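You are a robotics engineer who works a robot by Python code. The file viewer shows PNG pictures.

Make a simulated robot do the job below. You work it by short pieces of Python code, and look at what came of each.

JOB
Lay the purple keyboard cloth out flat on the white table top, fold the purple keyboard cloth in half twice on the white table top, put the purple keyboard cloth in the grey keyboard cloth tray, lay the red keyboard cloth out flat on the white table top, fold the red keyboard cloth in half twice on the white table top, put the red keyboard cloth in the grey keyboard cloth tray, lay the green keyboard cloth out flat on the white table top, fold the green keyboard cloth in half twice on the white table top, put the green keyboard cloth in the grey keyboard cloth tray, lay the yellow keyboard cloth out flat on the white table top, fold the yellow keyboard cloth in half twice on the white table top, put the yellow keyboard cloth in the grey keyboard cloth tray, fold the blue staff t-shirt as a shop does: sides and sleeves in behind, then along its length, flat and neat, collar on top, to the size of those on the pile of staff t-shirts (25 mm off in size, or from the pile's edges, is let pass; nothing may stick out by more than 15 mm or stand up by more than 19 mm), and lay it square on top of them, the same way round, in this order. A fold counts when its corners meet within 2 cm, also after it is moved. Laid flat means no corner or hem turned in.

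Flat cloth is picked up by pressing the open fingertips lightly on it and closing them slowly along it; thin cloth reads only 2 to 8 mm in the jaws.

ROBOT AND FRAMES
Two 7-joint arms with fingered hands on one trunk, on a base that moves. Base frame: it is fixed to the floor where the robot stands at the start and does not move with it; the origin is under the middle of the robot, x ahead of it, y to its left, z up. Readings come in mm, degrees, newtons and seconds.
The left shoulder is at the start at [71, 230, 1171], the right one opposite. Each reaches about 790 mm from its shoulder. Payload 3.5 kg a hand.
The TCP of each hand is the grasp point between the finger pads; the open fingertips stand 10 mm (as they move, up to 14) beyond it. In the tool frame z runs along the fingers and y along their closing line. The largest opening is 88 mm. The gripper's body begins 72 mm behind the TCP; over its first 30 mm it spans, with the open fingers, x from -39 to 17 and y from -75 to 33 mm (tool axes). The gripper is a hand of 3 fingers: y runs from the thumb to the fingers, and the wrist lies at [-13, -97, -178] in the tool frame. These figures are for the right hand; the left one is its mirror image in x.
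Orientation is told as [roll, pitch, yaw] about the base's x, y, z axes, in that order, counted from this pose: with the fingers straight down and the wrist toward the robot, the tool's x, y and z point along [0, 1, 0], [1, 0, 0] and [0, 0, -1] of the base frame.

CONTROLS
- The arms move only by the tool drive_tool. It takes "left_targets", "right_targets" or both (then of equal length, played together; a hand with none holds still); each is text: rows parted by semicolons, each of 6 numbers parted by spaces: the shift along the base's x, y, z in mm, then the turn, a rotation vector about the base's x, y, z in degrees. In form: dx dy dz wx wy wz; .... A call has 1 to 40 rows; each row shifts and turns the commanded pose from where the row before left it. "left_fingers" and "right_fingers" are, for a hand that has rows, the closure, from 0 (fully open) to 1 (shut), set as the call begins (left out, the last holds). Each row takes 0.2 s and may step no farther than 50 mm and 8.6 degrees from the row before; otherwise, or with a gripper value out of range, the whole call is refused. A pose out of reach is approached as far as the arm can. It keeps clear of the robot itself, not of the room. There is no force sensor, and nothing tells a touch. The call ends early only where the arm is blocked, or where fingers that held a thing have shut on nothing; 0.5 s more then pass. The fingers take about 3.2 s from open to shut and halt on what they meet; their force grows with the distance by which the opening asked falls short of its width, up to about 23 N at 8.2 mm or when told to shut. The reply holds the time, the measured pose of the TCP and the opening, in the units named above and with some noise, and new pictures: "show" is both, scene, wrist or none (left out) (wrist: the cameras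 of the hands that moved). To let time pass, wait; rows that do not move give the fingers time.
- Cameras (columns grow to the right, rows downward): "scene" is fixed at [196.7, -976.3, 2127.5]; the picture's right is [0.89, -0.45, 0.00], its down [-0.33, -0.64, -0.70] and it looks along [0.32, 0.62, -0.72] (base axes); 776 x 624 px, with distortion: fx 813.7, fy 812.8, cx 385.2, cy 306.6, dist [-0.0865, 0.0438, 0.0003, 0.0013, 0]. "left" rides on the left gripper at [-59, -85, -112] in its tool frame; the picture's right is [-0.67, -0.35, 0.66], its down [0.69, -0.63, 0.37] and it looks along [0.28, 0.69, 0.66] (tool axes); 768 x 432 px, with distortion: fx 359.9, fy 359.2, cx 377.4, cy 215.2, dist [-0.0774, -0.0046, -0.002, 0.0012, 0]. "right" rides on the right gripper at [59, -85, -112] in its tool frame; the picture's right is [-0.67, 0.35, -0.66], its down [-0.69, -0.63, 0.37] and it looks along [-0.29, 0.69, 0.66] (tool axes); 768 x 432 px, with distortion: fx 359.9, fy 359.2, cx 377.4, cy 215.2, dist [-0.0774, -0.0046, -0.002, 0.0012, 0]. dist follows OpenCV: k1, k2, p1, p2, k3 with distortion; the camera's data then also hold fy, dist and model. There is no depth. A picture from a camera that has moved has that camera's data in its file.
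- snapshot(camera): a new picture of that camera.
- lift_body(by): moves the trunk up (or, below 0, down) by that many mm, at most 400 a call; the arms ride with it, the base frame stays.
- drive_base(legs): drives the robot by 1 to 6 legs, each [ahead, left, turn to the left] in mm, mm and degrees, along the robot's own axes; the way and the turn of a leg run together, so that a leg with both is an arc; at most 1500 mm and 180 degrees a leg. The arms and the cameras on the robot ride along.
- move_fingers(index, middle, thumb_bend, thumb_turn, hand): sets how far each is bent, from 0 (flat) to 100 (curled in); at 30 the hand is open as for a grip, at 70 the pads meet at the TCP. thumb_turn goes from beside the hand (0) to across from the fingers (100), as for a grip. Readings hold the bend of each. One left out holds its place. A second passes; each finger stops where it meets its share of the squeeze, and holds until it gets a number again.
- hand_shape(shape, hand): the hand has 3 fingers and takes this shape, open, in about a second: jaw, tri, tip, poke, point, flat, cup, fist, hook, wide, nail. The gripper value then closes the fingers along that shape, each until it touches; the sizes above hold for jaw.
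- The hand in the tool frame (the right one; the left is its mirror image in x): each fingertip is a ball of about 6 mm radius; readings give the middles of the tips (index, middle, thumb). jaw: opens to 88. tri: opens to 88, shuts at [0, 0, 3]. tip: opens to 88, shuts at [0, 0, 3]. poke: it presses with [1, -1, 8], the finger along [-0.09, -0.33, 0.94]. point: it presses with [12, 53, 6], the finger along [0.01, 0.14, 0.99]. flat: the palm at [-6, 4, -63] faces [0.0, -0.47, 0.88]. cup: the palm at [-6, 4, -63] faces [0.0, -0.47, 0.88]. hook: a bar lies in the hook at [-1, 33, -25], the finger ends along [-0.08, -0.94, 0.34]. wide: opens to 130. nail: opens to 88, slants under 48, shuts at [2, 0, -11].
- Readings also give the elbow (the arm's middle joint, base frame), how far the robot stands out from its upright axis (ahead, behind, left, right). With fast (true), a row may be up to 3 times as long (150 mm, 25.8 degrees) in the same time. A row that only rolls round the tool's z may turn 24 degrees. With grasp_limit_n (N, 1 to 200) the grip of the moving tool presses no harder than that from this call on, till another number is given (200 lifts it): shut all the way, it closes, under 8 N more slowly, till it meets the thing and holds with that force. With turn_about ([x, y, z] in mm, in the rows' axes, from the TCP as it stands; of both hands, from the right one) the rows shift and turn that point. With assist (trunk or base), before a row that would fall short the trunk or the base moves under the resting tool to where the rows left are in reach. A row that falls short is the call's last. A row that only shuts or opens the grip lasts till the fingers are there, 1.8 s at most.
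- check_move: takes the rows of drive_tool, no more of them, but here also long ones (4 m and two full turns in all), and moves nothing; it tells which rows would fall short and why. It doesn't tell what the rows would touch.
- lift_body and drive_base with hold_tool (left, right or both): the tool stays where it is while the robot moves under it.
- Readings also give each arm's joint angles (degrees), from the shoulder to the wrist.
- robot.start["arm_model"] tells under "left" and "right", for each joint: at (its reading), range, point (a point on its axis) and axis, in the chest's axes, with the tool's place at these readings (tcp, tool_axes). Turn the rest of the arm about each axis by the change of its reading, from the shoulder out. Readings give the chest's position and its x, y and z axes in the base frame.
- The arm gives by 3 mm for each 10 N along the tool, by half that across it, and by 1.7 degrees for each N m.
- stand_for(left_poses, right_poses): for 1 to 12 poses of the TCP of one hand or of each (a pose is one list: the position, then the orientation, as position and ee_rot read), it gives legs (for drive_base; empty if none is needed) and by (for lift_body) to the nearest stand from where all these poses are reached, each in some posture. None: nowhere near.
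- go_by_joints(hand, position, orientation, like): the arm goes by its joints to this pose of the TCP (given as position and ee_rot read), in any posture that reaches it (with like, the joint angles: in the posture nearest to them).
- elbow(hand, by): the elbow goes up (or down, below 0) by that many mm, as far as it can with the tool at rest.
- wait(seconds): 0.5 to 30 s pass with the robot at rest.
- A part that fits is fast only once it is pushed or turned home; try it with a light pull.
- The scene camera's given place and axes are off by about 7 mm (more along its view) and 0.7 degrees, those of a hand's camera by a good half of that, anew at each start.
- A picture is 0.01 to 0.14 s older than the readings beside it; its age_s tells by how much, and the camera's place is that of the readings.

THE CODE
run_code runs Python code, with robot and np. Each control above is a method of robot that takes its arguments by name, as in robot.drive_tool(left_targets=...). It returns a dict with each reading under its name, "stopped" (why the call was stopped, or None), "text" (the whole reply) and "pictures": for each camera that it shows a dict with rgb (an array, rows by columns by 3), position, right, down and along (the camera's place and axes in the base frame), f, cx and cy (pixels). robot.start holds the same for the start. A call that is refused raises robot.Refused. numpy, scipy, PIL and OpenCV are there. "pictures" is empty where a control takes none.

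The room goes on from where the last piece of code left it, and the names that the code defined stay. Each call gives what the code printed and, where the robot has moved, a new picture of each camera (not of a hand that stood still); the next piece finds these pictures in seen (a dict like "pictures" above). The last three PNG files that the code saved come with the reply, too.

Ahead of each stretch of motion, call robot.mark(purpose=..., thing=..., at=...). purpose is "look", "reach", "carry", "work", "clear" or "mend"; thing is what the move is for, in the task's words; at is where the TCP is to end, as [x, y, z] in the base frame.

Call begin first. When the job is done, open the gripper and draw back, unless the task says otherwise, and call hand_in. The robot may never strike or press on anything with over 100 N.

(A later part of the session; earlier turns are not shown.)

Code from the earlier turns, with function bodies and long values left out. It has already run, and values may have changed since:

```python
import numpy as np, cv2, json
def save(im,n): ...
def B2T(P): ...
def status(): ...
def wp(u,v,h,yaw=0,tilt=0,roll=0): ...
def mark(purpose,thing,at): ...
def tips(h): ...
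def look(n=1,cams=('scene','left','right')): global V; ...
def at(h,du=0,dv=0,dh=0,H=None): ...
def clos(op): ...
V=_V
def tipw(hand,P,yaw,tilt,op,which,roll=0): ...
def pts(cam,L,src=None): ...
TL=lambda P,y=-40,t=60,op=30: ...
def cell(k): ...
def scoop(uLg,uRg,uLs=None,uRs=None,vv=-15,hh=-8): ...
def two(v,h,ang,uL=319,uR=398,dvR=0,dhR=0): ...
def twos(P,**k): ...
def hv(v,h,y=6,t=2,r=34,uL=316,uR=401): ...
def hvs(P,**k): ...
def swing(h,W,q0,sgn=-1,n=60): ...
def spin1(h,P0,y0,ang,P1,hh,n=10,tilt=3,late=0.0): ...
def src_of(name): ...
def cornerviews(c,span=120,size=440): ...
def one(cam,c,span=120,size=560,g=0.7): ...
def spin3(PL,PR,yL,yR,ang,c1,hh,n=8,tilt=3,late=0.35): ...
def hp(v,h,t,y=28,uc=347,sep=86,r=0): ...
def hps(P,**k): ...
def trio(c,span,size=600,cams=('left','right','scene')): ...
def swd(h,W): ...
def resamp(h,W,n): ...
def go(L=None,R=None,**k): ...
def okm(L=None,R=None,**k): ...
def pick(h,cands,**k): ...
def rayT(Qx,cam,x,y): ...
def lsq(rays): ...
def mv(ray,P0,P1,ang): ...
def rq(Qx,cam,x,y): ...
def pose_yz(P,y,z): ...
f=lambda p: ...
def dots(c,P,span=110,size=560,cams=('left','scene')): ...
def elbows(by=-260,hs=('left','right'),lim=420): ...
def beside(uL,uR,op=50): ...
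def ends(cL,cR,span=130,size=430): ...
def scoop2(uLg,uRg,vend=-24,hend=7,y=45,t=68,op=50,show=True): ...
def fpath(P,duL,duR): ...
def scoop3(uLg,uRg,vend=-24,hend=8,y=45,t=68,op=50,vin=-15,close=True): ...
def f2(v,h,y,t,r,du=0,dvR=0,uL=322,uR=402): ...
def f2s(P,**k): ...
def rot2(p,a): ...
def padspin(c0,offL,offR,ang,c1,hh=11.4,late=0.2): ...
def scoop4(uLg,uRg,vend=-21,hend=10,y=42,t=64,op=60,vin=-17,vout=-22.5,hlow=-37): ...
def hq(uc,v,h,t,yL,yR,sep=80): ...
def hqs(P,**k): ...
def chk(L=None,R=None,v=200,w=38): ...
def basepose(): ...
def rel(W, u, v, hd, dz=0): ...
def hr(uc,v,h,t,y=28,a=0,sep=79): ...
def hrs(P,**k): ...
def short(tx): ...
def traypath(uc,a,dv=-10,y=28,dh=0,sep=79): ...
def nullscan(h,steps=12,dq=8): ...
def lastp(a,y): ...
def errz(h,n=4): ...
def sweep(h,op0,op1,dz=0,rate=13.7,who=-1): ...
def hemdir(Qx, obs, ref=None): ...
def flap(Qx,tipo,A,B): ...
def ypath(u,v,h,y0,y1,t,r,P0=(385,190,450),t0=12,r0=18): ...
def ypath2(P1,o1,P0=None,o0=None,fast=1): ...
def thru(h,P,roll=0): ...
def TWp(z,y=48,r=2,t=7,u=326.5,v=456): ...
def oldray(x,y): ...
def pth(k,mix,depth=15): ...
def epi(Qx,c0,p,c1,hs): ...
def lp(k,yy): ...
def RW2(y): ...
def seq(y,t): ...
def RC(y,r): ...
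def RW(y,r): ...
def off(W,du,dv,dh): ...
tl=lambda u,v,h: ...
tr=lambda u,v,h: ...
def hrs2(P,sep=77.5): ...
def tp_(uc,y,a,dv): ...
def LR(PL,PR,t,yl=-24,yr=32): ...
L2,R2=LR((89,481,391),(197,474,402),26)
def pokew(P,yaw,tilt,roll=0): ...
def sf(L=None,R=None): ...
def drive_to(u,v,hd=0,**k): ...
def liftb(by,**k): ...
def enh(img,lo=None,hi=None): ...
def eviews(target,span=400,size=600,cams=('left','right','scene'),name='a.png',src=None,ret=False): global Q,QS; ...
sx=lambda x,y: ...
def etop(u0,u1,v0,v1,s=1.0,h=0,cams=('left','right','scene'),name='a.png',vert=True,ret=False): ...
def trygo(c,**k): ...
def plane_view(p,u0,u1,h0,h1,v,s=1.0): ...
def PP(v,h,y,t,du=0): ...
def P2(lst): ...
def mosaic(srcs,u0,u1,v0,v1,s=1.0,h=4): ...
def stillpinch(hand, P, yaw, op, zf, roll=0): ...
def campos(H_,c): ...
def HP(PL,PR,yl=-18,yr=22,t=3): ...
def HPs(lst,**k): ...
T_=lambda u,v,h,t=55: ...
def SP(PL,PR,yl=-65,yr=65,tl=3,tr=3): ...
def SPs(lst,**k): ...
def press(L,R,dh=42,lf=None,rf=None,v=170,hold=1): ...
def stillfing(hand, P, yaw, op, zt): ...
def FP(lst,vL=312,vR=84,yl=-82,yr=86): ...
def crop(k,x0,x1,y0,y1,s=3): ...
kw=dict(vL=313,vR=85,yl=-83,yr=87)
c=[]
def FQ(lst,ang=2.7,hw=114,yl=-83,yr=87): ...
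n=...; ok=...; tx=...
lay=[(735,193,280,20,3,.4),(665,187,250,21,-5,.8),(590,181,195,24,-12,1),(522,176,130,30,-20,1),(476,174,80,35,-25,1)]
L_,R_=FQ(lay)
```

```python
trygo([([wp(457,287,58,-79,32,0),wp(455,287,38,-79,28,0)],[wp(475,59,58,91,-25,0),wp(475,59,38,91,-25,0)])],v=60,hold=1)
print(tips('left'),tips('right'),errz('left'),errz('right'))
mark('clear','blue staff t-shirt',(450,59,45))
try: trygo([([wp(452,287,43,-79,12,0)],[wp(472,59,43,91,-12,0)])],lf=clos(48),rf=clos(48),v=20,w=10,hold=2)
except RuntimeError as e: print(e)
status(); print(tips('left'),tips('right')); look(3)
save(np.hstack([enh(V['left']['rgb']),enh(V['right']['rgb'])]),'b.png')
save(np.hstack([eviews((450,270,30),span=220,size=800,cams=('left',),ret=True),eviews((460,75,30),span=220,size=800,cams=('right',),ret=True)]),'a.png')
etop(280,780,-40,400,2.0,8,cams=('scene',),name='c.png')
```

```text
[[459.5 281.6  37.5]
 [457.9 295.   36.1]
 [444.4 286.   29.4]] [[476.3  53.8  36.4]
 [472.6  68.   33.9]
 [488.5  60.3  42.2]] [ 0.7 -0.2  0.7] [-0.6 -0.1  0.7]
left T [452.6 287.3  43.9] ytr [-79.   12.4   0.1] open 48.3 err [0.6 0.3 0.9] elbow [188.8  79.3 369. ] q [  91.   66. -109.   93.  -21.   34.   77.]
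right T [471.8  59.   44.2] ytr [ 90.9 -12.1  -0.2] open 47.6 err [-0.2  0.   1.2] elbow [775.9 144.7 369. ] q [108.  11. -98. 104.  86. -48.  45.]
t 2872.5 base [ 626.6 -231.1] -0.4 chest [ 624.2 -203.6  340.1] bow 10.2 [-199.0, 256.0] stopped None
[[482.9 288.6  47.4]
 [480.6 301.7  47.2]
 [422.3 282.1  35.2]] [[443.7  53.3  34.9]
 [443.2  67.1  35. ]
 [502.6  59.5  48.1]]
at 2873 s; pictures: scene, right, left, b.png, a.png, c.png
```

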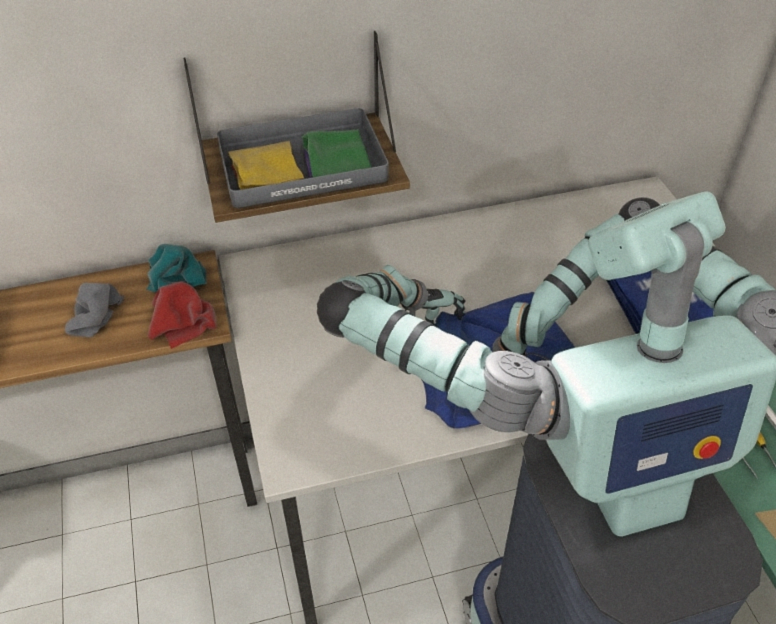

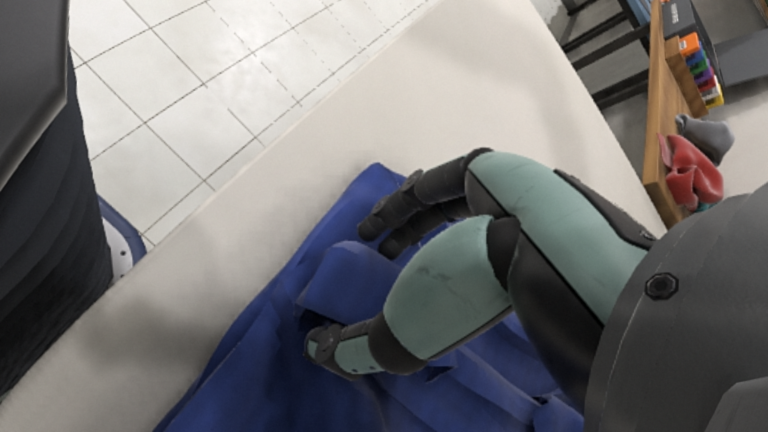

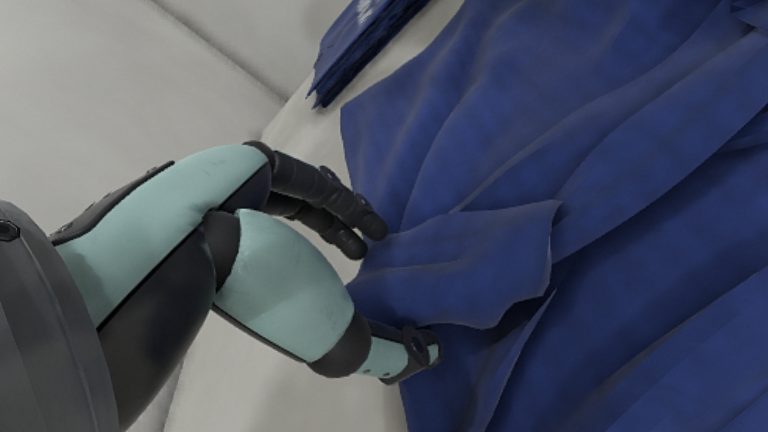

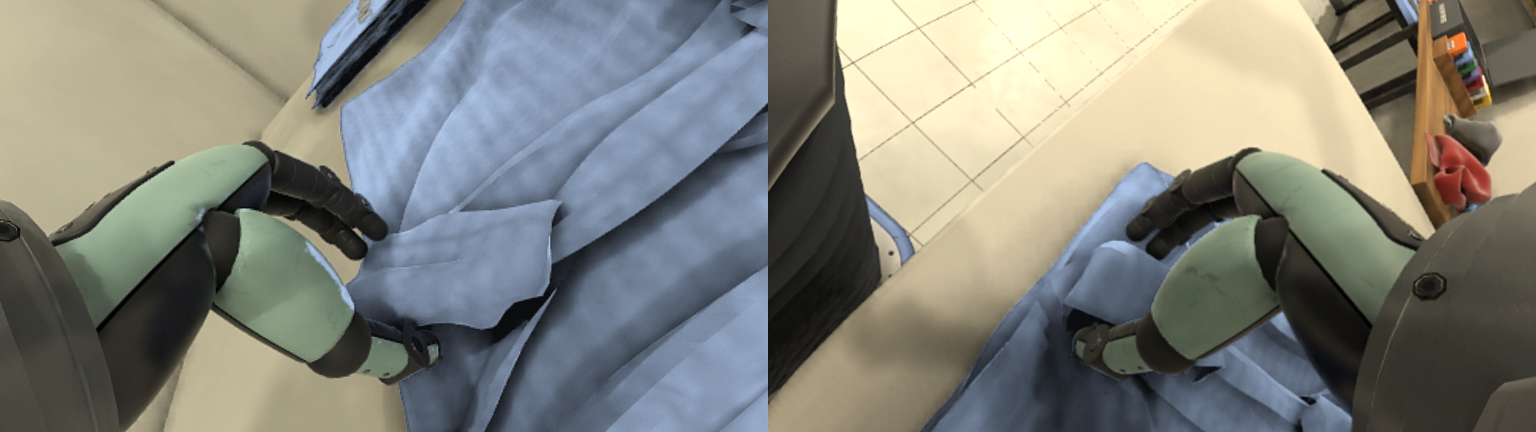

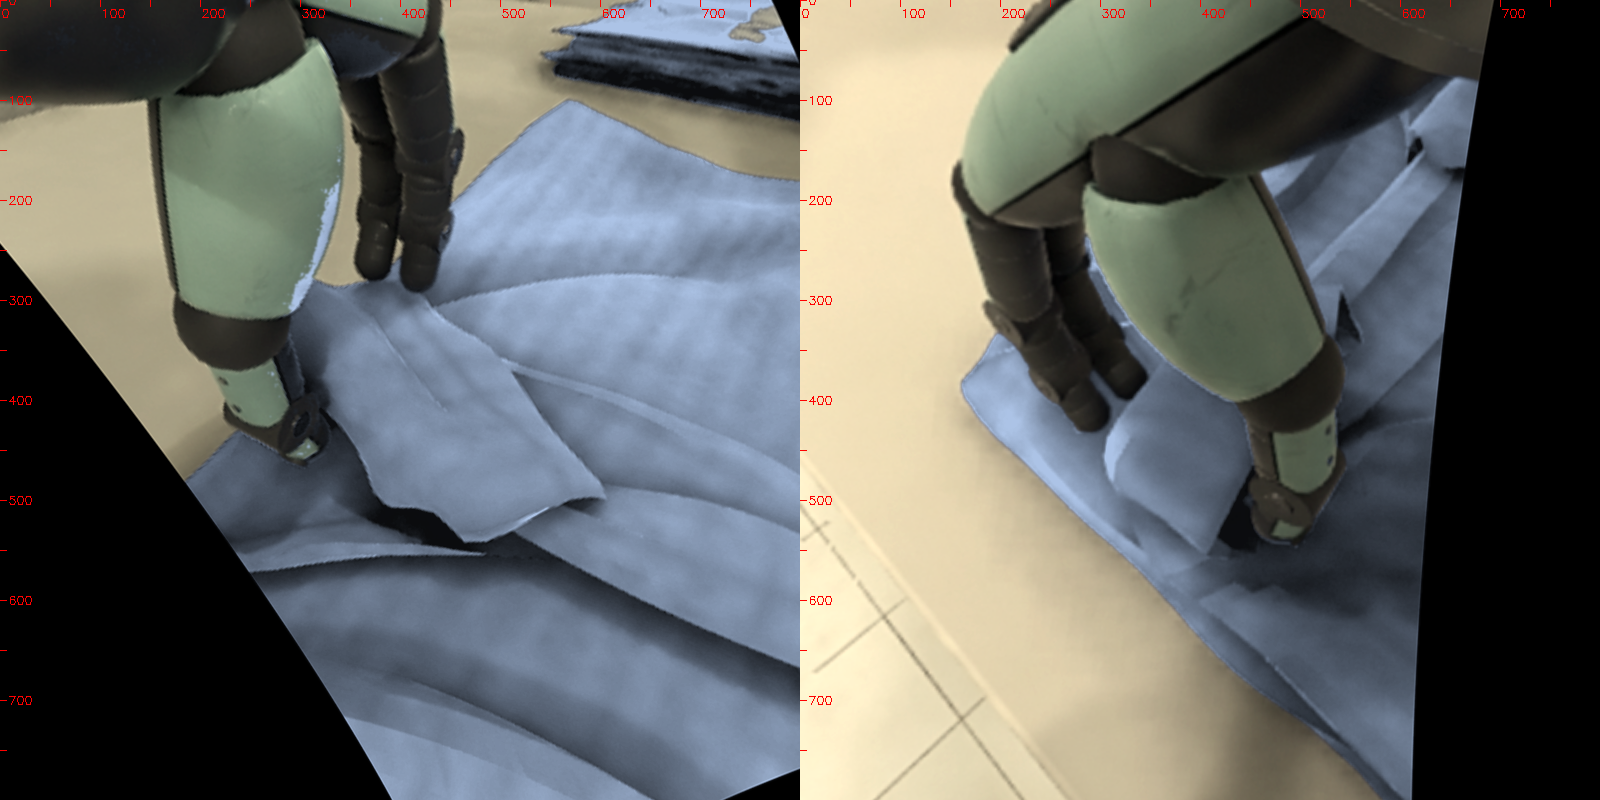

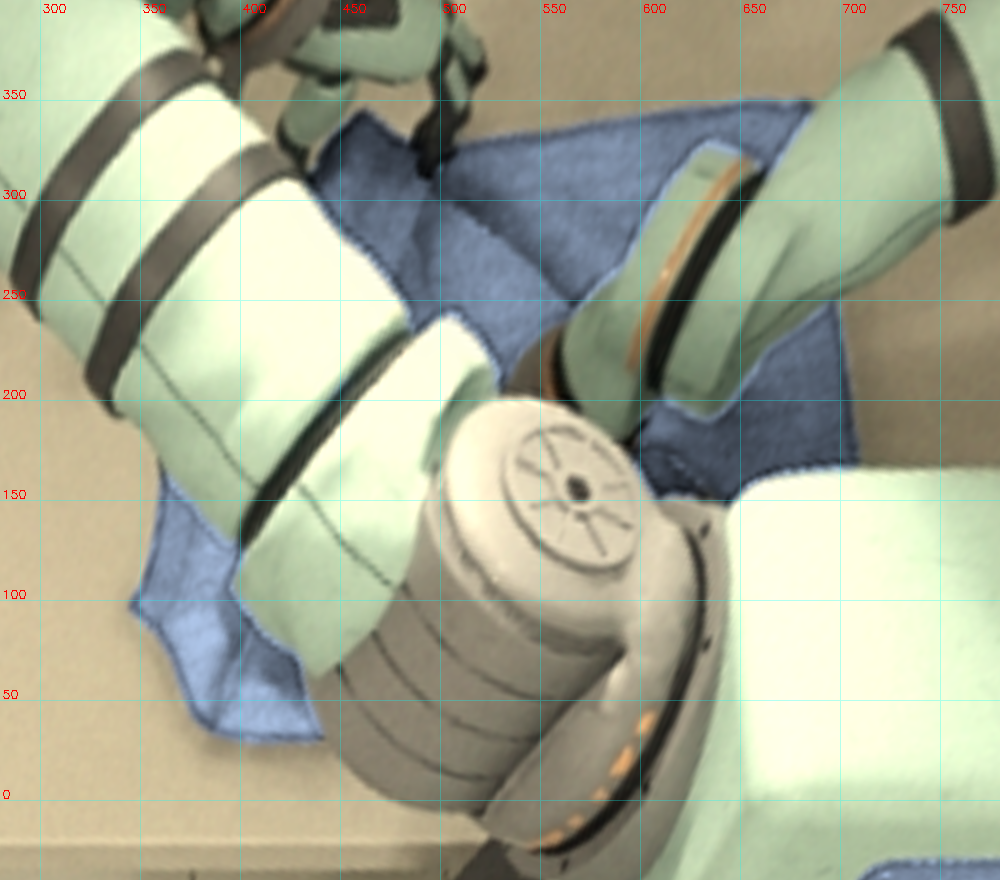

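```python
for n in ['onh','onu','onv','tq','triT','edge3']:
    try: print(src_of(n))
    except Exception as e: print(n,e)
save(np.hstack([etop(380,580,0,350,3.2,28,cams=('left',),ret=True),etop(380,580,0,350,3.2,28,cams=('right',),ret=True)]),'a.png')
for c in('left','right'): print(c,B2T(V[c]['position']))
```

```text
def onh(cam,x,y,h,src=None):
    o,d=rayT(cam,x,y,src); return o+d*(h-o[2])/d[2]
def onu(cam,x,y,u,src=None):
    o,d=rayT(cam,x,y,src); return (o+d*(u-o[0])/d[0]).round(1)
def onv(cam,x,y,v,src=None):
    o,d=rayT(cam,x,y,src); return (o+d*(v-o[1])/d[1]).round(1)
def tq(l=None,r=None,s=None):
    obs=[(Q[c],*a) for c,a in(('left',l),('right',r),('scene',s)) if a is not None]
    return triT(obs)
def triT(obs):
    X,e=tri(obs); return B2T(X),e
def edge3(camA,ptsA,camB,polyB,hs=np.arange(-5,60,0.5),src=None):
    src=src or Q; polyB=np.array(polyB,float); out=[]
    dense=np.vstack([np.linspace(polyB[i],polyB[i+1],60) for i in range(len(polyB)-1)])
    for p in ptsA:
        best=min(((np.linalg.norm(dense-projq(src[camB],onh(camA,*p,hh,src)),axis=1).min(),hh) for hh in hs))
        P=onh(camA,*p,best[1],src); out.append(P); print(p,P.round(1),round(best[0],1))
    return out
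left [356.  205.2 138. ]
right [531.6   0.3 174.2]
at 2873 s; pictures: a.png
```

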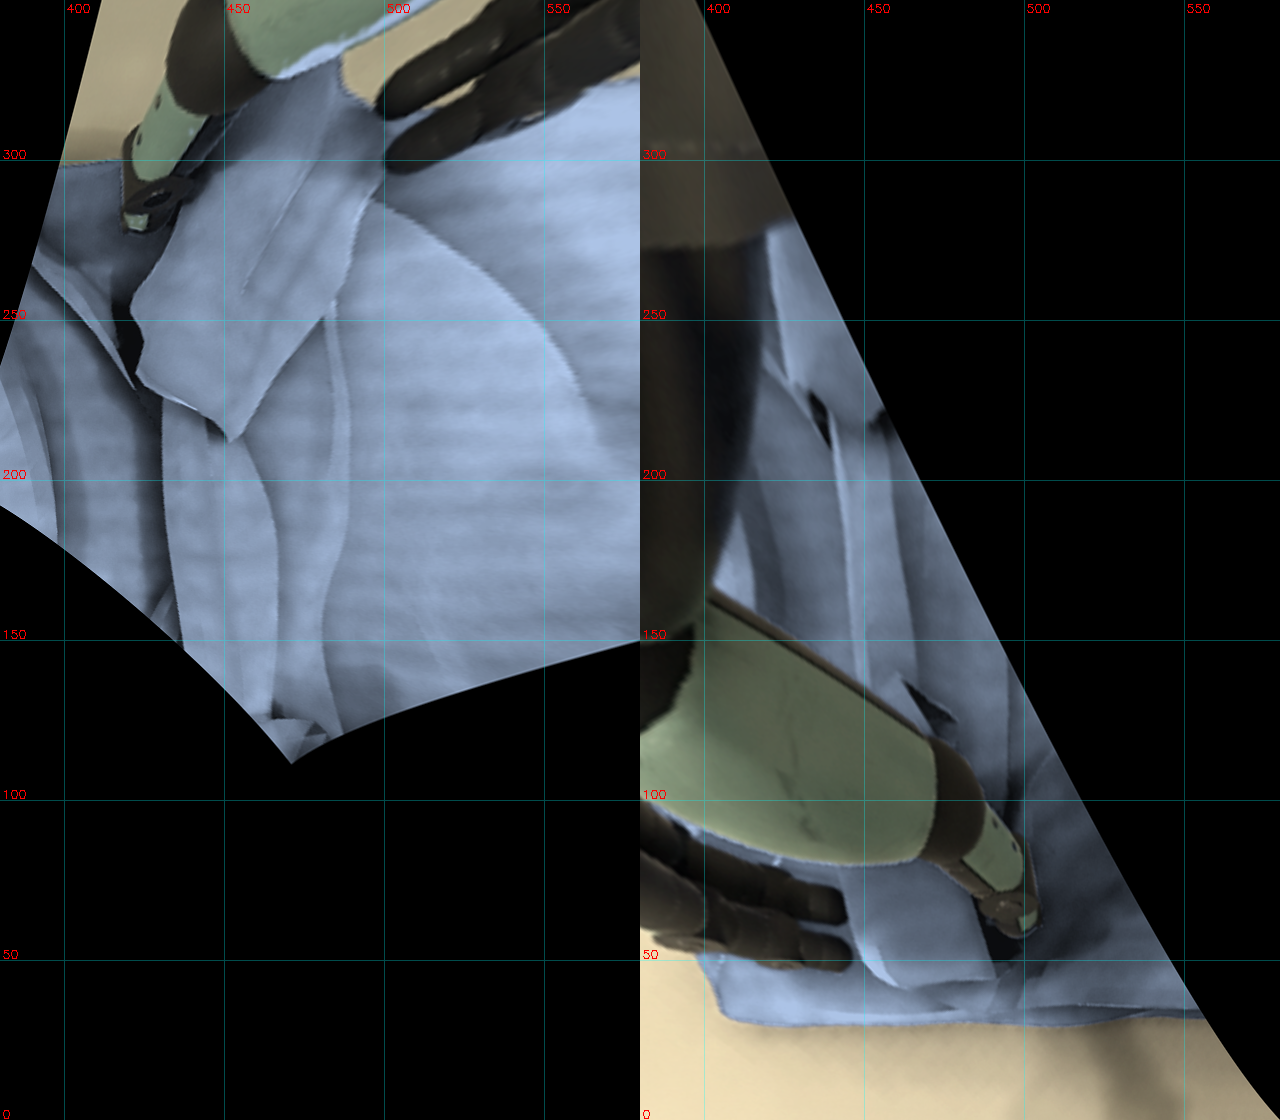

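```python
mark('work','blue staff t-shirt',(330,282,40))
def FL(u,v,z,tilt=-18,yaw=-86,op=86): return tipw('left',(u,v,z),yaw,tilt,op,'fingers')
trygo([([FL(497,288,55,0,-82,66),FL(510,283,45,-14),FL(510,282,21)],[wp(480,62,85,88,-8,0),wp(600,230,85,70,3,0),wp(620,272,55,65,3,0)])],lf=clos(86),rf=clos(8),v=[70,170,70])
go(L=FL(510,282,20.5),R=wp(622,278,19.5,65,3,0),v=60,hold=1)
print(tips('left'),tips('right'),errz('left'),errz('right'))
look(1); A=eviews((470,265,25),span=260,size=600,cams=('left','right'),ret=True)
trygo([([FL(440,279,21),FL(385,276,23)],None)],v=55,hold=1)
look(1); B=eviews((420,255,25),span=260,size=600,cams=('left','right'),ret=True)
print(tips('left'),errz('left'))
trygo([([FL(375,272,45),FL(400,250,90,-12)],None)],v=90,hold=1)
status(); look(2)
save(np.vstack([A,B]),'b.png')
save(np.hstack([etop(330,580,0,350,3,20,cams=('left',),ret=True),etop(330,580,0,350,3,20,cams=('right',),ret=True)]),'a.png')
```

```text
[[508.4 274.4  22. ]
 [509.1 289.7  22.1]
 [417.6 273.3  53.4]] [[609.6 278.1  19.1]
 [616.3 290.6  18.1]
 [630.9 274.2  19.3]] [ 0.3 -0.4  0.8] [-0.6  0.4  1.7]
[[383.1 268.8  24.1]
 [383.5 282.3  22.5]
 [292.3 267.7  55.5]] [ 0.  -0.1  0.4]
left T [352.4 244.4 104.2] ytr [-86.  -11.9   0. ] open 82.1 err [-0.4 -0.3  0.7] elbow [174.8  38.6 456. ] q [ 114.   77. -125.  103.  -57.   49.   98.]
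right T [621.2 278.1  20.9] ytr [65.2  3.  -0.2] open 6.0 err [-0.8  0.1  1.4] elbow [953.3 140.9 337. ] q [  92.   42. -101.   95.   79.  -25.   26.]
t 2884.4 base [ 626.6 -231.1] -0.4 chest [ 625.2 -204.3  341.7] bow 10.0 [-199.0, 256.0] stopped None
at 2884 s; pictures: scene, right, left, b.png, a.png
```

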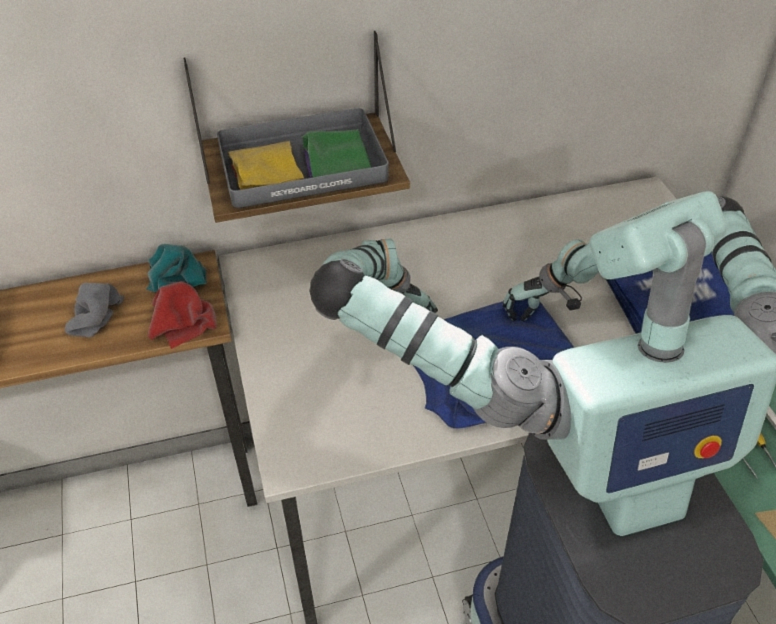

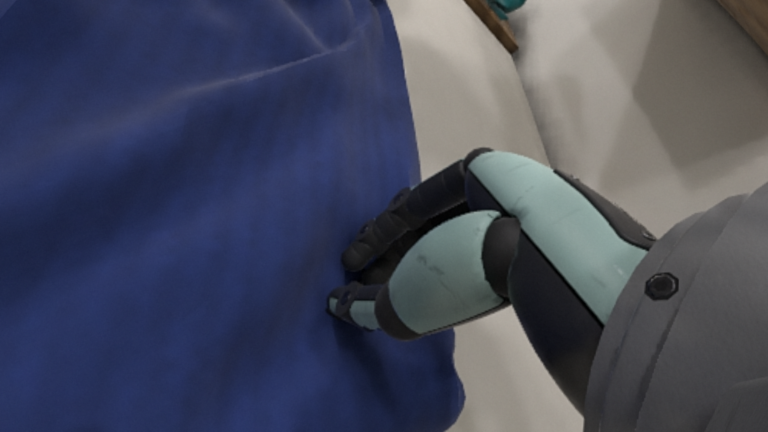

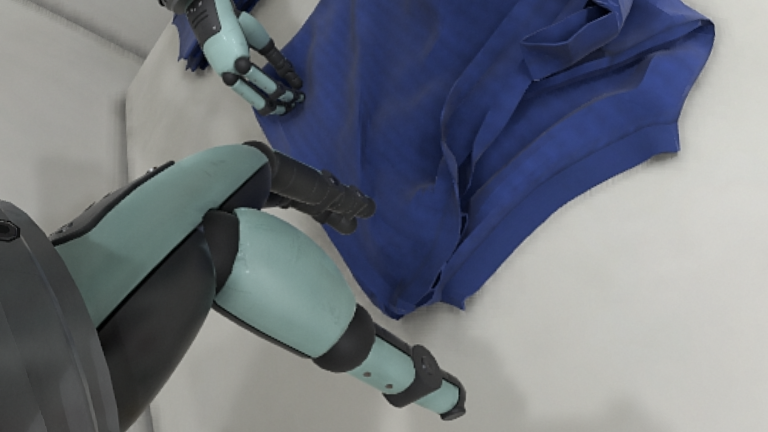

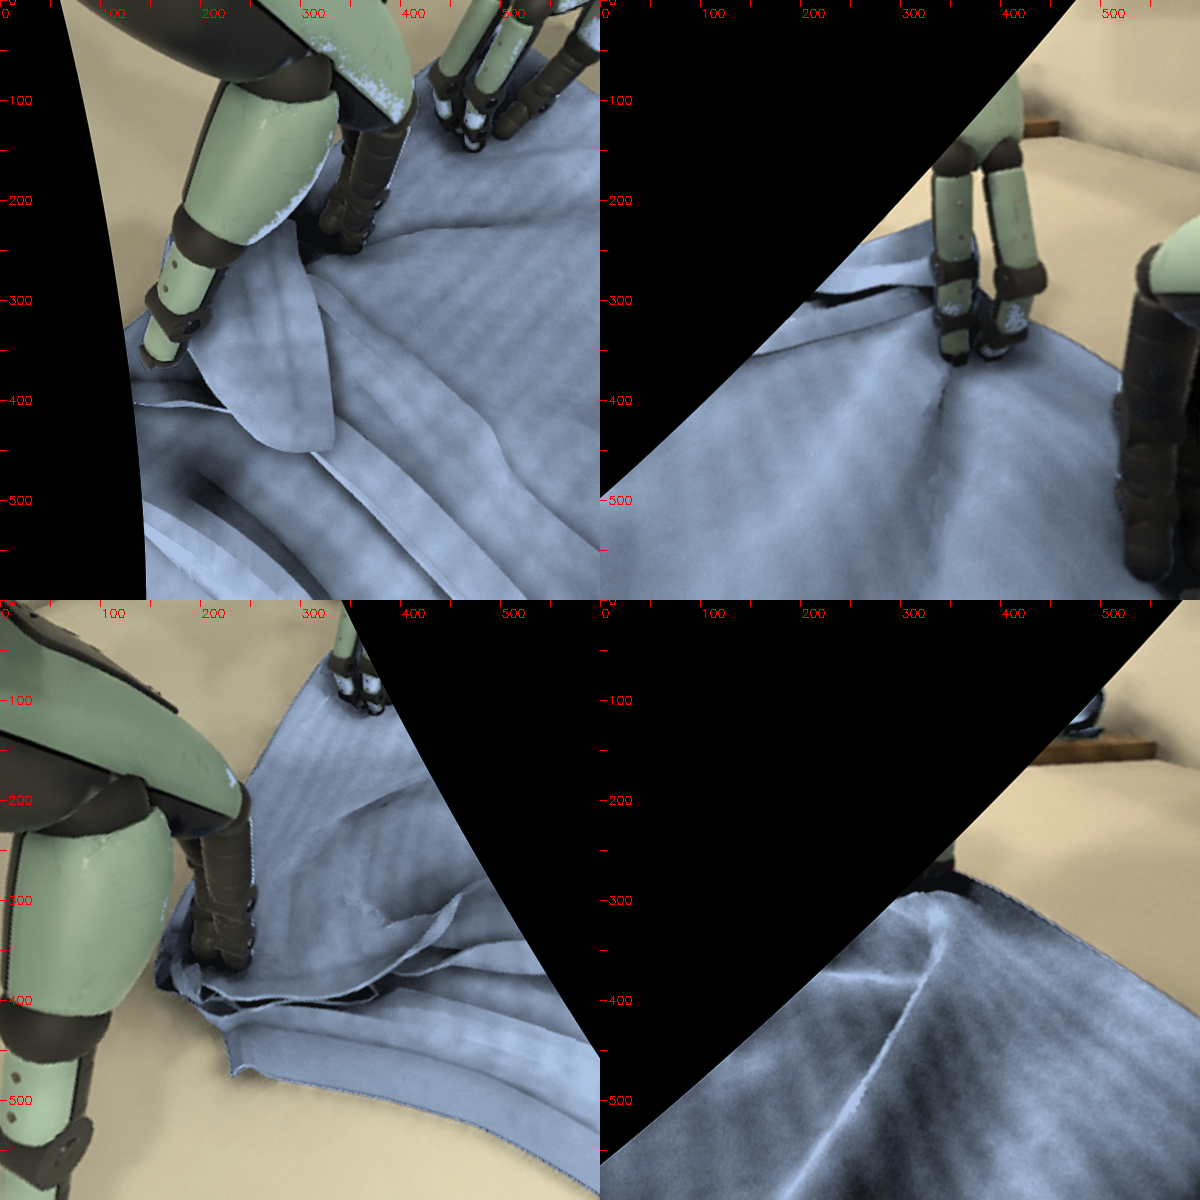

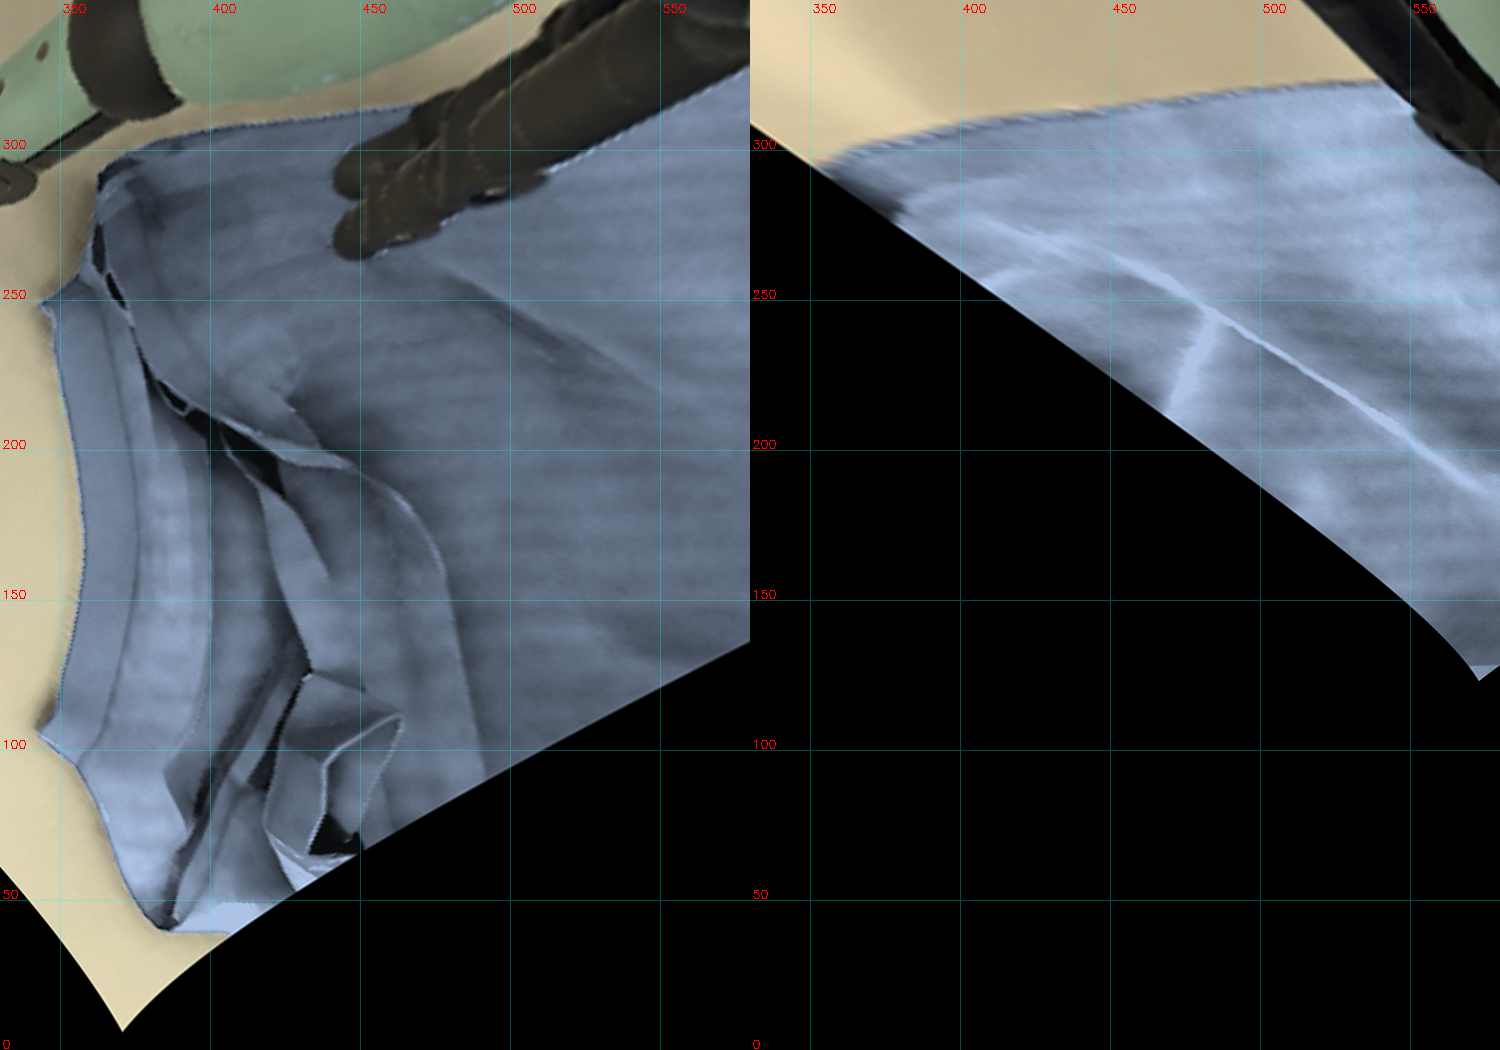

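```python
def stroke(p0,p1,pin,z=20.5,zp=19.5,yaw=-90,pre=None):
    (u0,v0),(u1,v1)=p0,p1
    r0=at('right',H=50)
    trygo([([at('left',10,-5,8),FL(u0,v0,60,-15,yw),FL(u0,v0,z,-18,yw)],[r0,wp(*pin,50,68,3,0),wp(*pin,zp,68,3,0)]) for yw in(yaw,yaw+10)],v=[120,150,70],hold=1)
    print(tips('left')[:,2],errz('left'),errz('right'))
    trygo([([FL((u0+u1)/2,(v0+v1)/2,z+.5,-18,yw),FL(u1,v1,z+2.5,-18,yw)],None) for yw in(yaw,yaw+10)],v=60)
    print(tips('left')[:,2],errz('left'))
    trygo([([FL(u1-8,v1,45,-18,yw),FL(u1+15,v1,80,-15,yw)],None) for yw in(yaw,yaw+10)],v=100)
stroke((505,192),(398,160),(632,205),yaw=-84)
look(1); A=etop(330,580,0,350,2.5,20,cams=('left',),ret=True)
stroke((518,98),(402,72),(640,110),yaw=-84)
status(); look(2)
save(np.hstack([A,etop(330,580,0,350,2.5,20,cams=('left',),ret=True),etop(330,530,0,350,2.5,20,cams=('right',),ret=True)]),'a.png')
```

```text
[21.9 20.3 53.3] [-0.1  0.2  0.7] [-1.2 -0.6  0.7]
[24.3 22.7 55.5] [-0.2  0.1  0.5]
[22.1 20.5 53.5] [1.1 0.5 0.9] [-0.7 -0.4  1.4]
!! stopped in row 11 (right hand): the held thing left the tool; the commanded pose is now the measured one ["left joints allow a turn about the tool's z of: [220.0, -10.0]", 'stopped in row 11 (right hand): the held thing left the tool; the commanded pose is now the measured one']
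Traceback (most recent call last):
  File "code781", line 6, in trygo
    return go(L=L,R=R,**k)
  File "code559", line 15, in go
    return go_old(L=L,R=R,**k)
  File "code37", line 12, in go
    return play(rows,lf,rf,False,**kw)
  File "code7", line 48, in play
    print('!!',r['stopped'],[l for l in r['text'].split('\n') if not any(l.startswith(k) for k in('left_','right_','chest','time','robot x','stands','trunk'))]); sync(hs); raise RuntimeError('move fell short')
                                                                                                                                                                            ^^^^^^^^^^^^^^^^^^^^^^^^^^^^^^^^^^^^^
RuntimeError: move fell short
at 2897 s; pictures: scene, right, left
```

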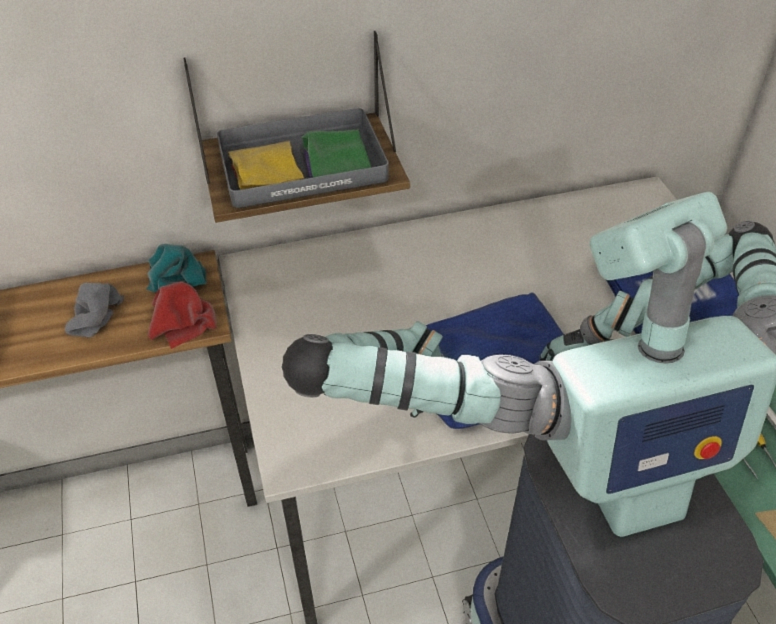

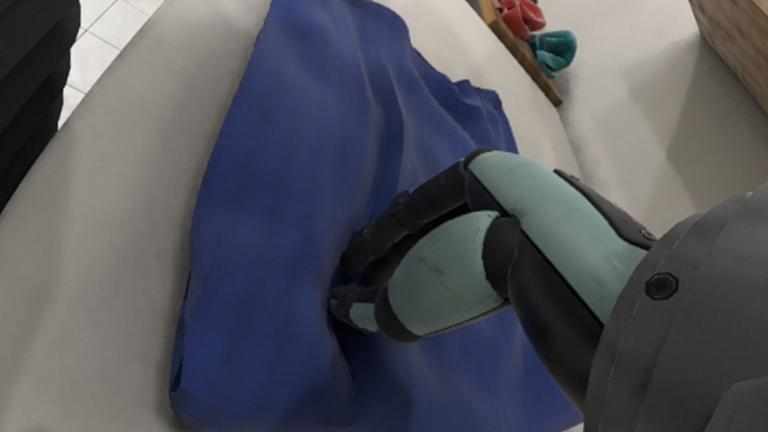

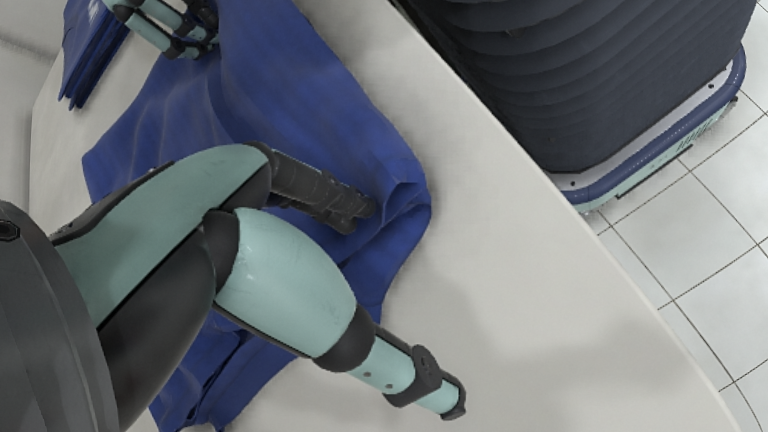

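```python
status(); print(tips('left'))
look(1); A=eviews((410,70,20),span=200,size=700,cams=('left',),ret=True)
mark('clear','blue staff t-shirt',(400,150,130))
trygo([([at('left',-8,0,22),wp(390,170,130,-80,-5,0)],[at('right',H=50),wp(660,160,130,85,0,0)])],v=[80,140],hold=1)
status(); look(3)
save(A,'b.png')
save(np.hstack([etop(320,740,0,370,2.1,16,cams=('left',),ret=True),etop(320,740,0,370,2.1,16,cams=('right',),ret=True)]),'a.png')
```

```text
left T [356.5  64.8  42. ] ytr [-83.8 -17.9   0.1] open 82.2 err [0. 0. 0.] elbow [107.5 -50.1 397. ] q [  80.   96. -100.  141. -114.   48.  145.]
right T [639.  109.6  21.1] ytr [68.   2.8  0.1] open 6.7 err [-1.  -0.4  1.6] elbow [1013.4  107.5  287. ] q [ 78.  50. -93. 131.  45. -51.  64.]
t 2896.7 base [ 626.6 -231.1] -0.4 chest [ 625.2 -205.1  340.9] bow 10.0 [-199.0, 255.0] stopped stopped in row 11 (right hand): the held thing left the tool; the commanded pose is now the measured one
[[400.3  64.4  24.4]
 [401.3  78.4  23.8]
 [309.5  60.   55.6]]
left T [390.2 170.1 129.7] ytr [-80.  -5.   0.] open 82.2 err [ 0.2  0.1 -0.3] elbow [119.3 -28.2 413. ] q [ 87.  92. -88. 125. -79.  51. 125.]
right T [659.2 160.2 131.2] ytr [84.8 -0.1  0.2] open 8.2 err [-0.8  0.2  1.2] elbow [1011.1  104.   432. ] q [ 107.   59. -101.  124.  102.  -32.    6.]
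t 2899.2 base [ 626.6 -231.1] -0.4 chest [ 625.2 -205.6  344. ] bow 9.9 [-199.0, 255.0] stopped None
at 2899 s; pictures: scene, right, left, b.png, a.png
```

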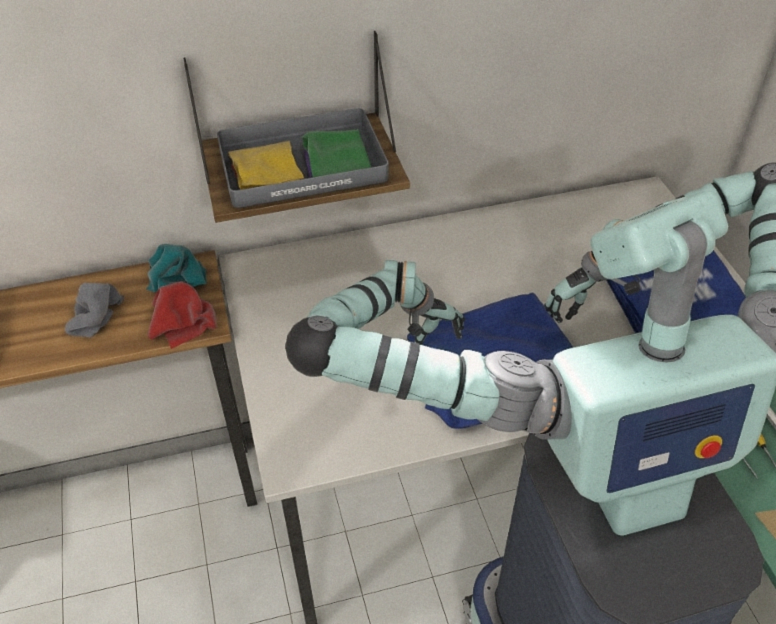

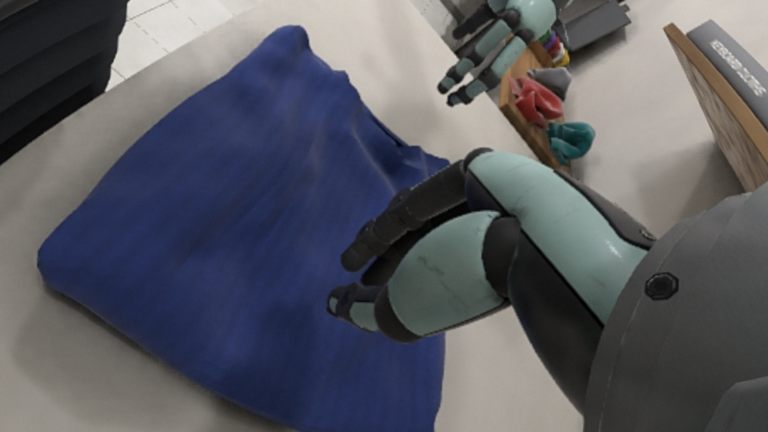

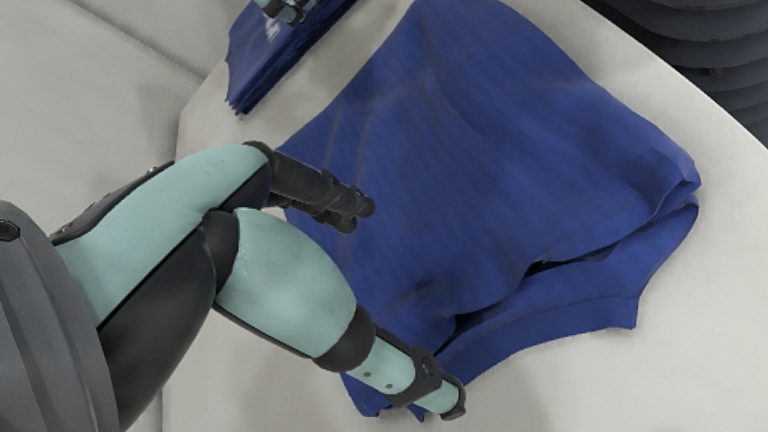

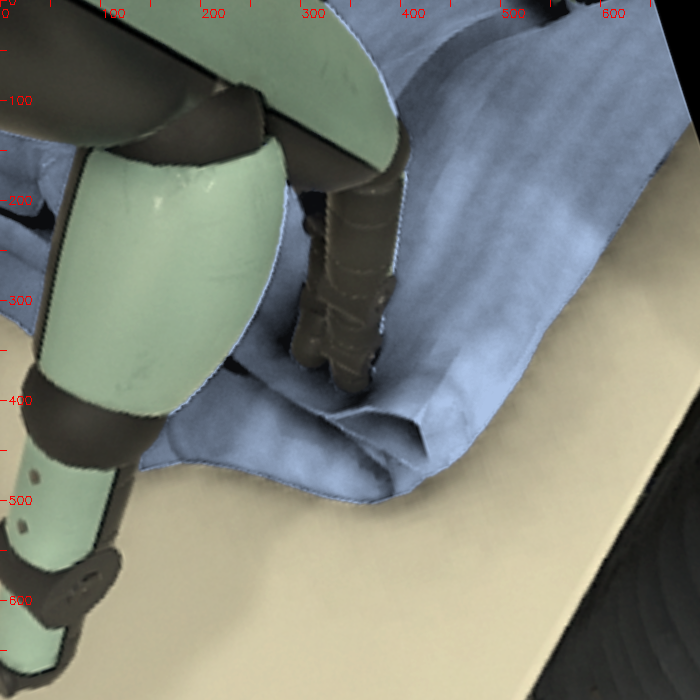

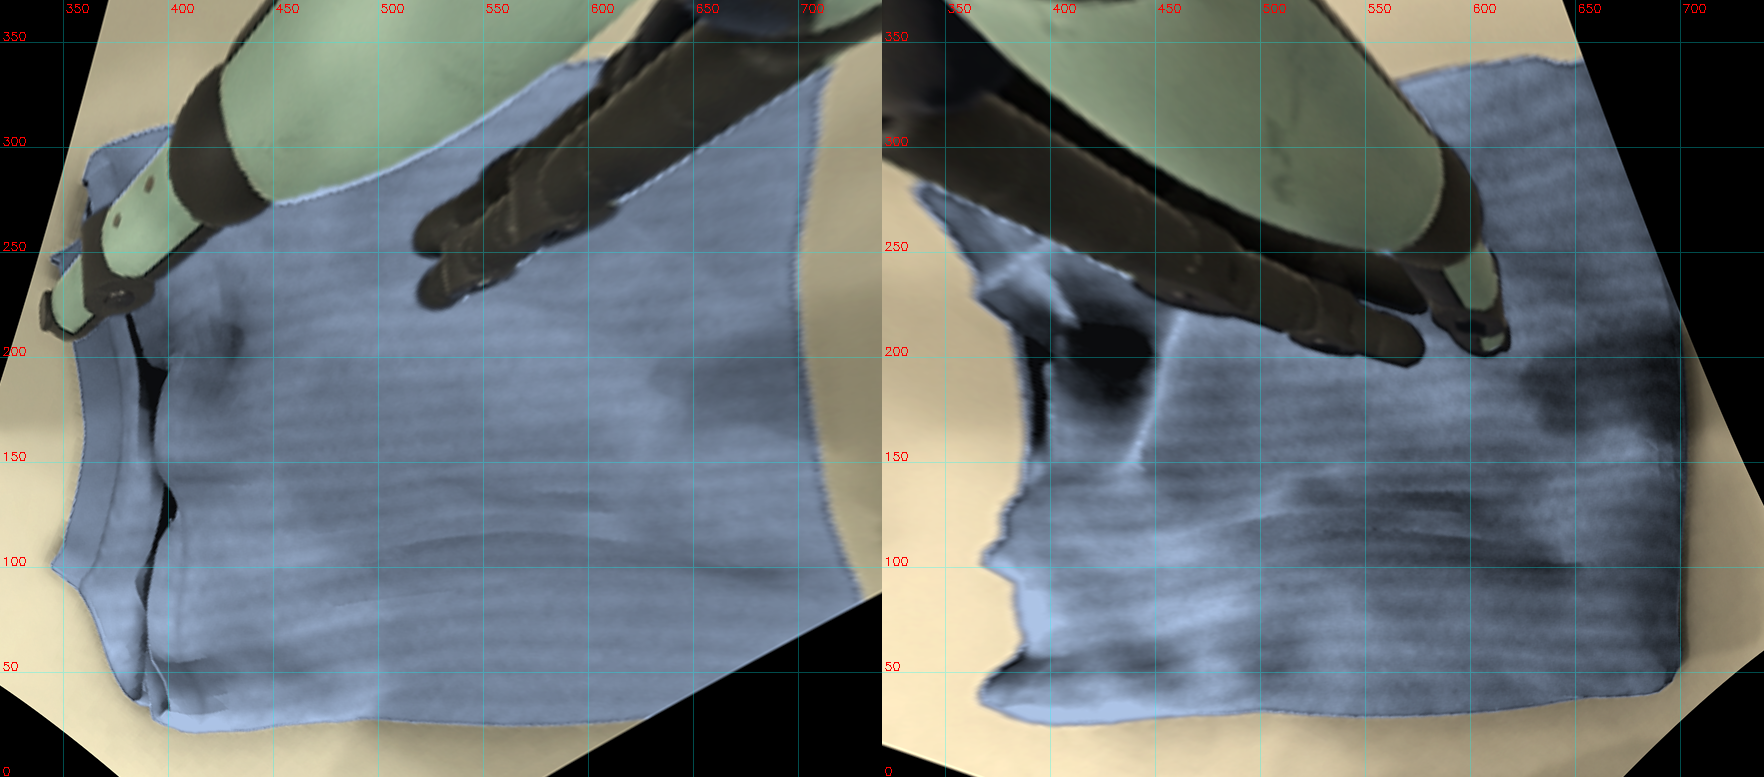

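```python
mark('work','blue staff t-shirt',(692,50,20))
def tr(f,*a,**k):
    try: return f(*a,**k)
    except RuntimeError as e: print('EXC',e)
print(press(wp(424,210,22,-70,3,0),wp(688,185,14.5,10,3,0),lf=clos(12),rf=clos(26)))
print(press(wp(412,52,20,-70,3,0),None))
print(press(wp(385,286,20,-70,3,0),None))
L_,R_=SPs([((678,232,60),(688,140,60)),((682,232,15.5),(692,140,15.5))],yl=-78,yr=80)
L2,R2=SPs([((681,262,18.5),(692,112,18.5)),((679,300,20),(693,78,20)),((678,322,20),(693,55,20))],yl=-78,yr=80)
print(chk(L_+L2,R_+R2)[::2])
trygo([([wp(560,250,75,-75,3,0)]+L_,[at('right',H=65)]+R_)],lf=clos(9),rf=clos(9),v=[200,170,60],hold=1)
print(errz('left'),errz('right'))
tr(go,L=L2,R=R2,v=50,hold=1); print(errz('left'),errz('right'))
trygo([([at('left',H=55),wp(640,290,140,-75,0,0)],[at('right',H=55),wp(700,110,140,85,0,0)])],v=[80,150],hold=1)
status(); look(3)
save(np.hstack([etop(320,740,0,370,2.1,16,cams=('left',),ret=True),etop(320,740,0,370,2.1,16,cams=('right',),ret=True)]),'a.png')
```

```text
[np.float64(-0.2), np.float64(1.7)]
0 left hand would fall short: row 6 (row 6: joint 4 at its end (1 is at the shoulder); short by 5.0 mm and 0.0 degrees; another posture of the arm reaches the last pose; with assist the robot looks for a place from which the rows are in reach)
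Traceback (most recent call last):
  File "code824", line 6, in <module>
    print(press(wp(412,52,20,-70,3,0),None))
          ~~~~~^^^^^^^^^^^^^^^^^^^^^^^^^^^^
  File "code806", line 4, in press
    trygo([(l,r)],lf=lf,rf=rf,v=[v,60],hold=hold)
    ~~~~~^^^^^^^^^^^^^^^^^^^^^^^^^^^^^^^^^^^^^^^^
  File "code781", line 8, in trygo
    raise RuntimeError('none in reach')
RuntimeError: none in reach
at 2905 s; pictures: scene, right, left
```

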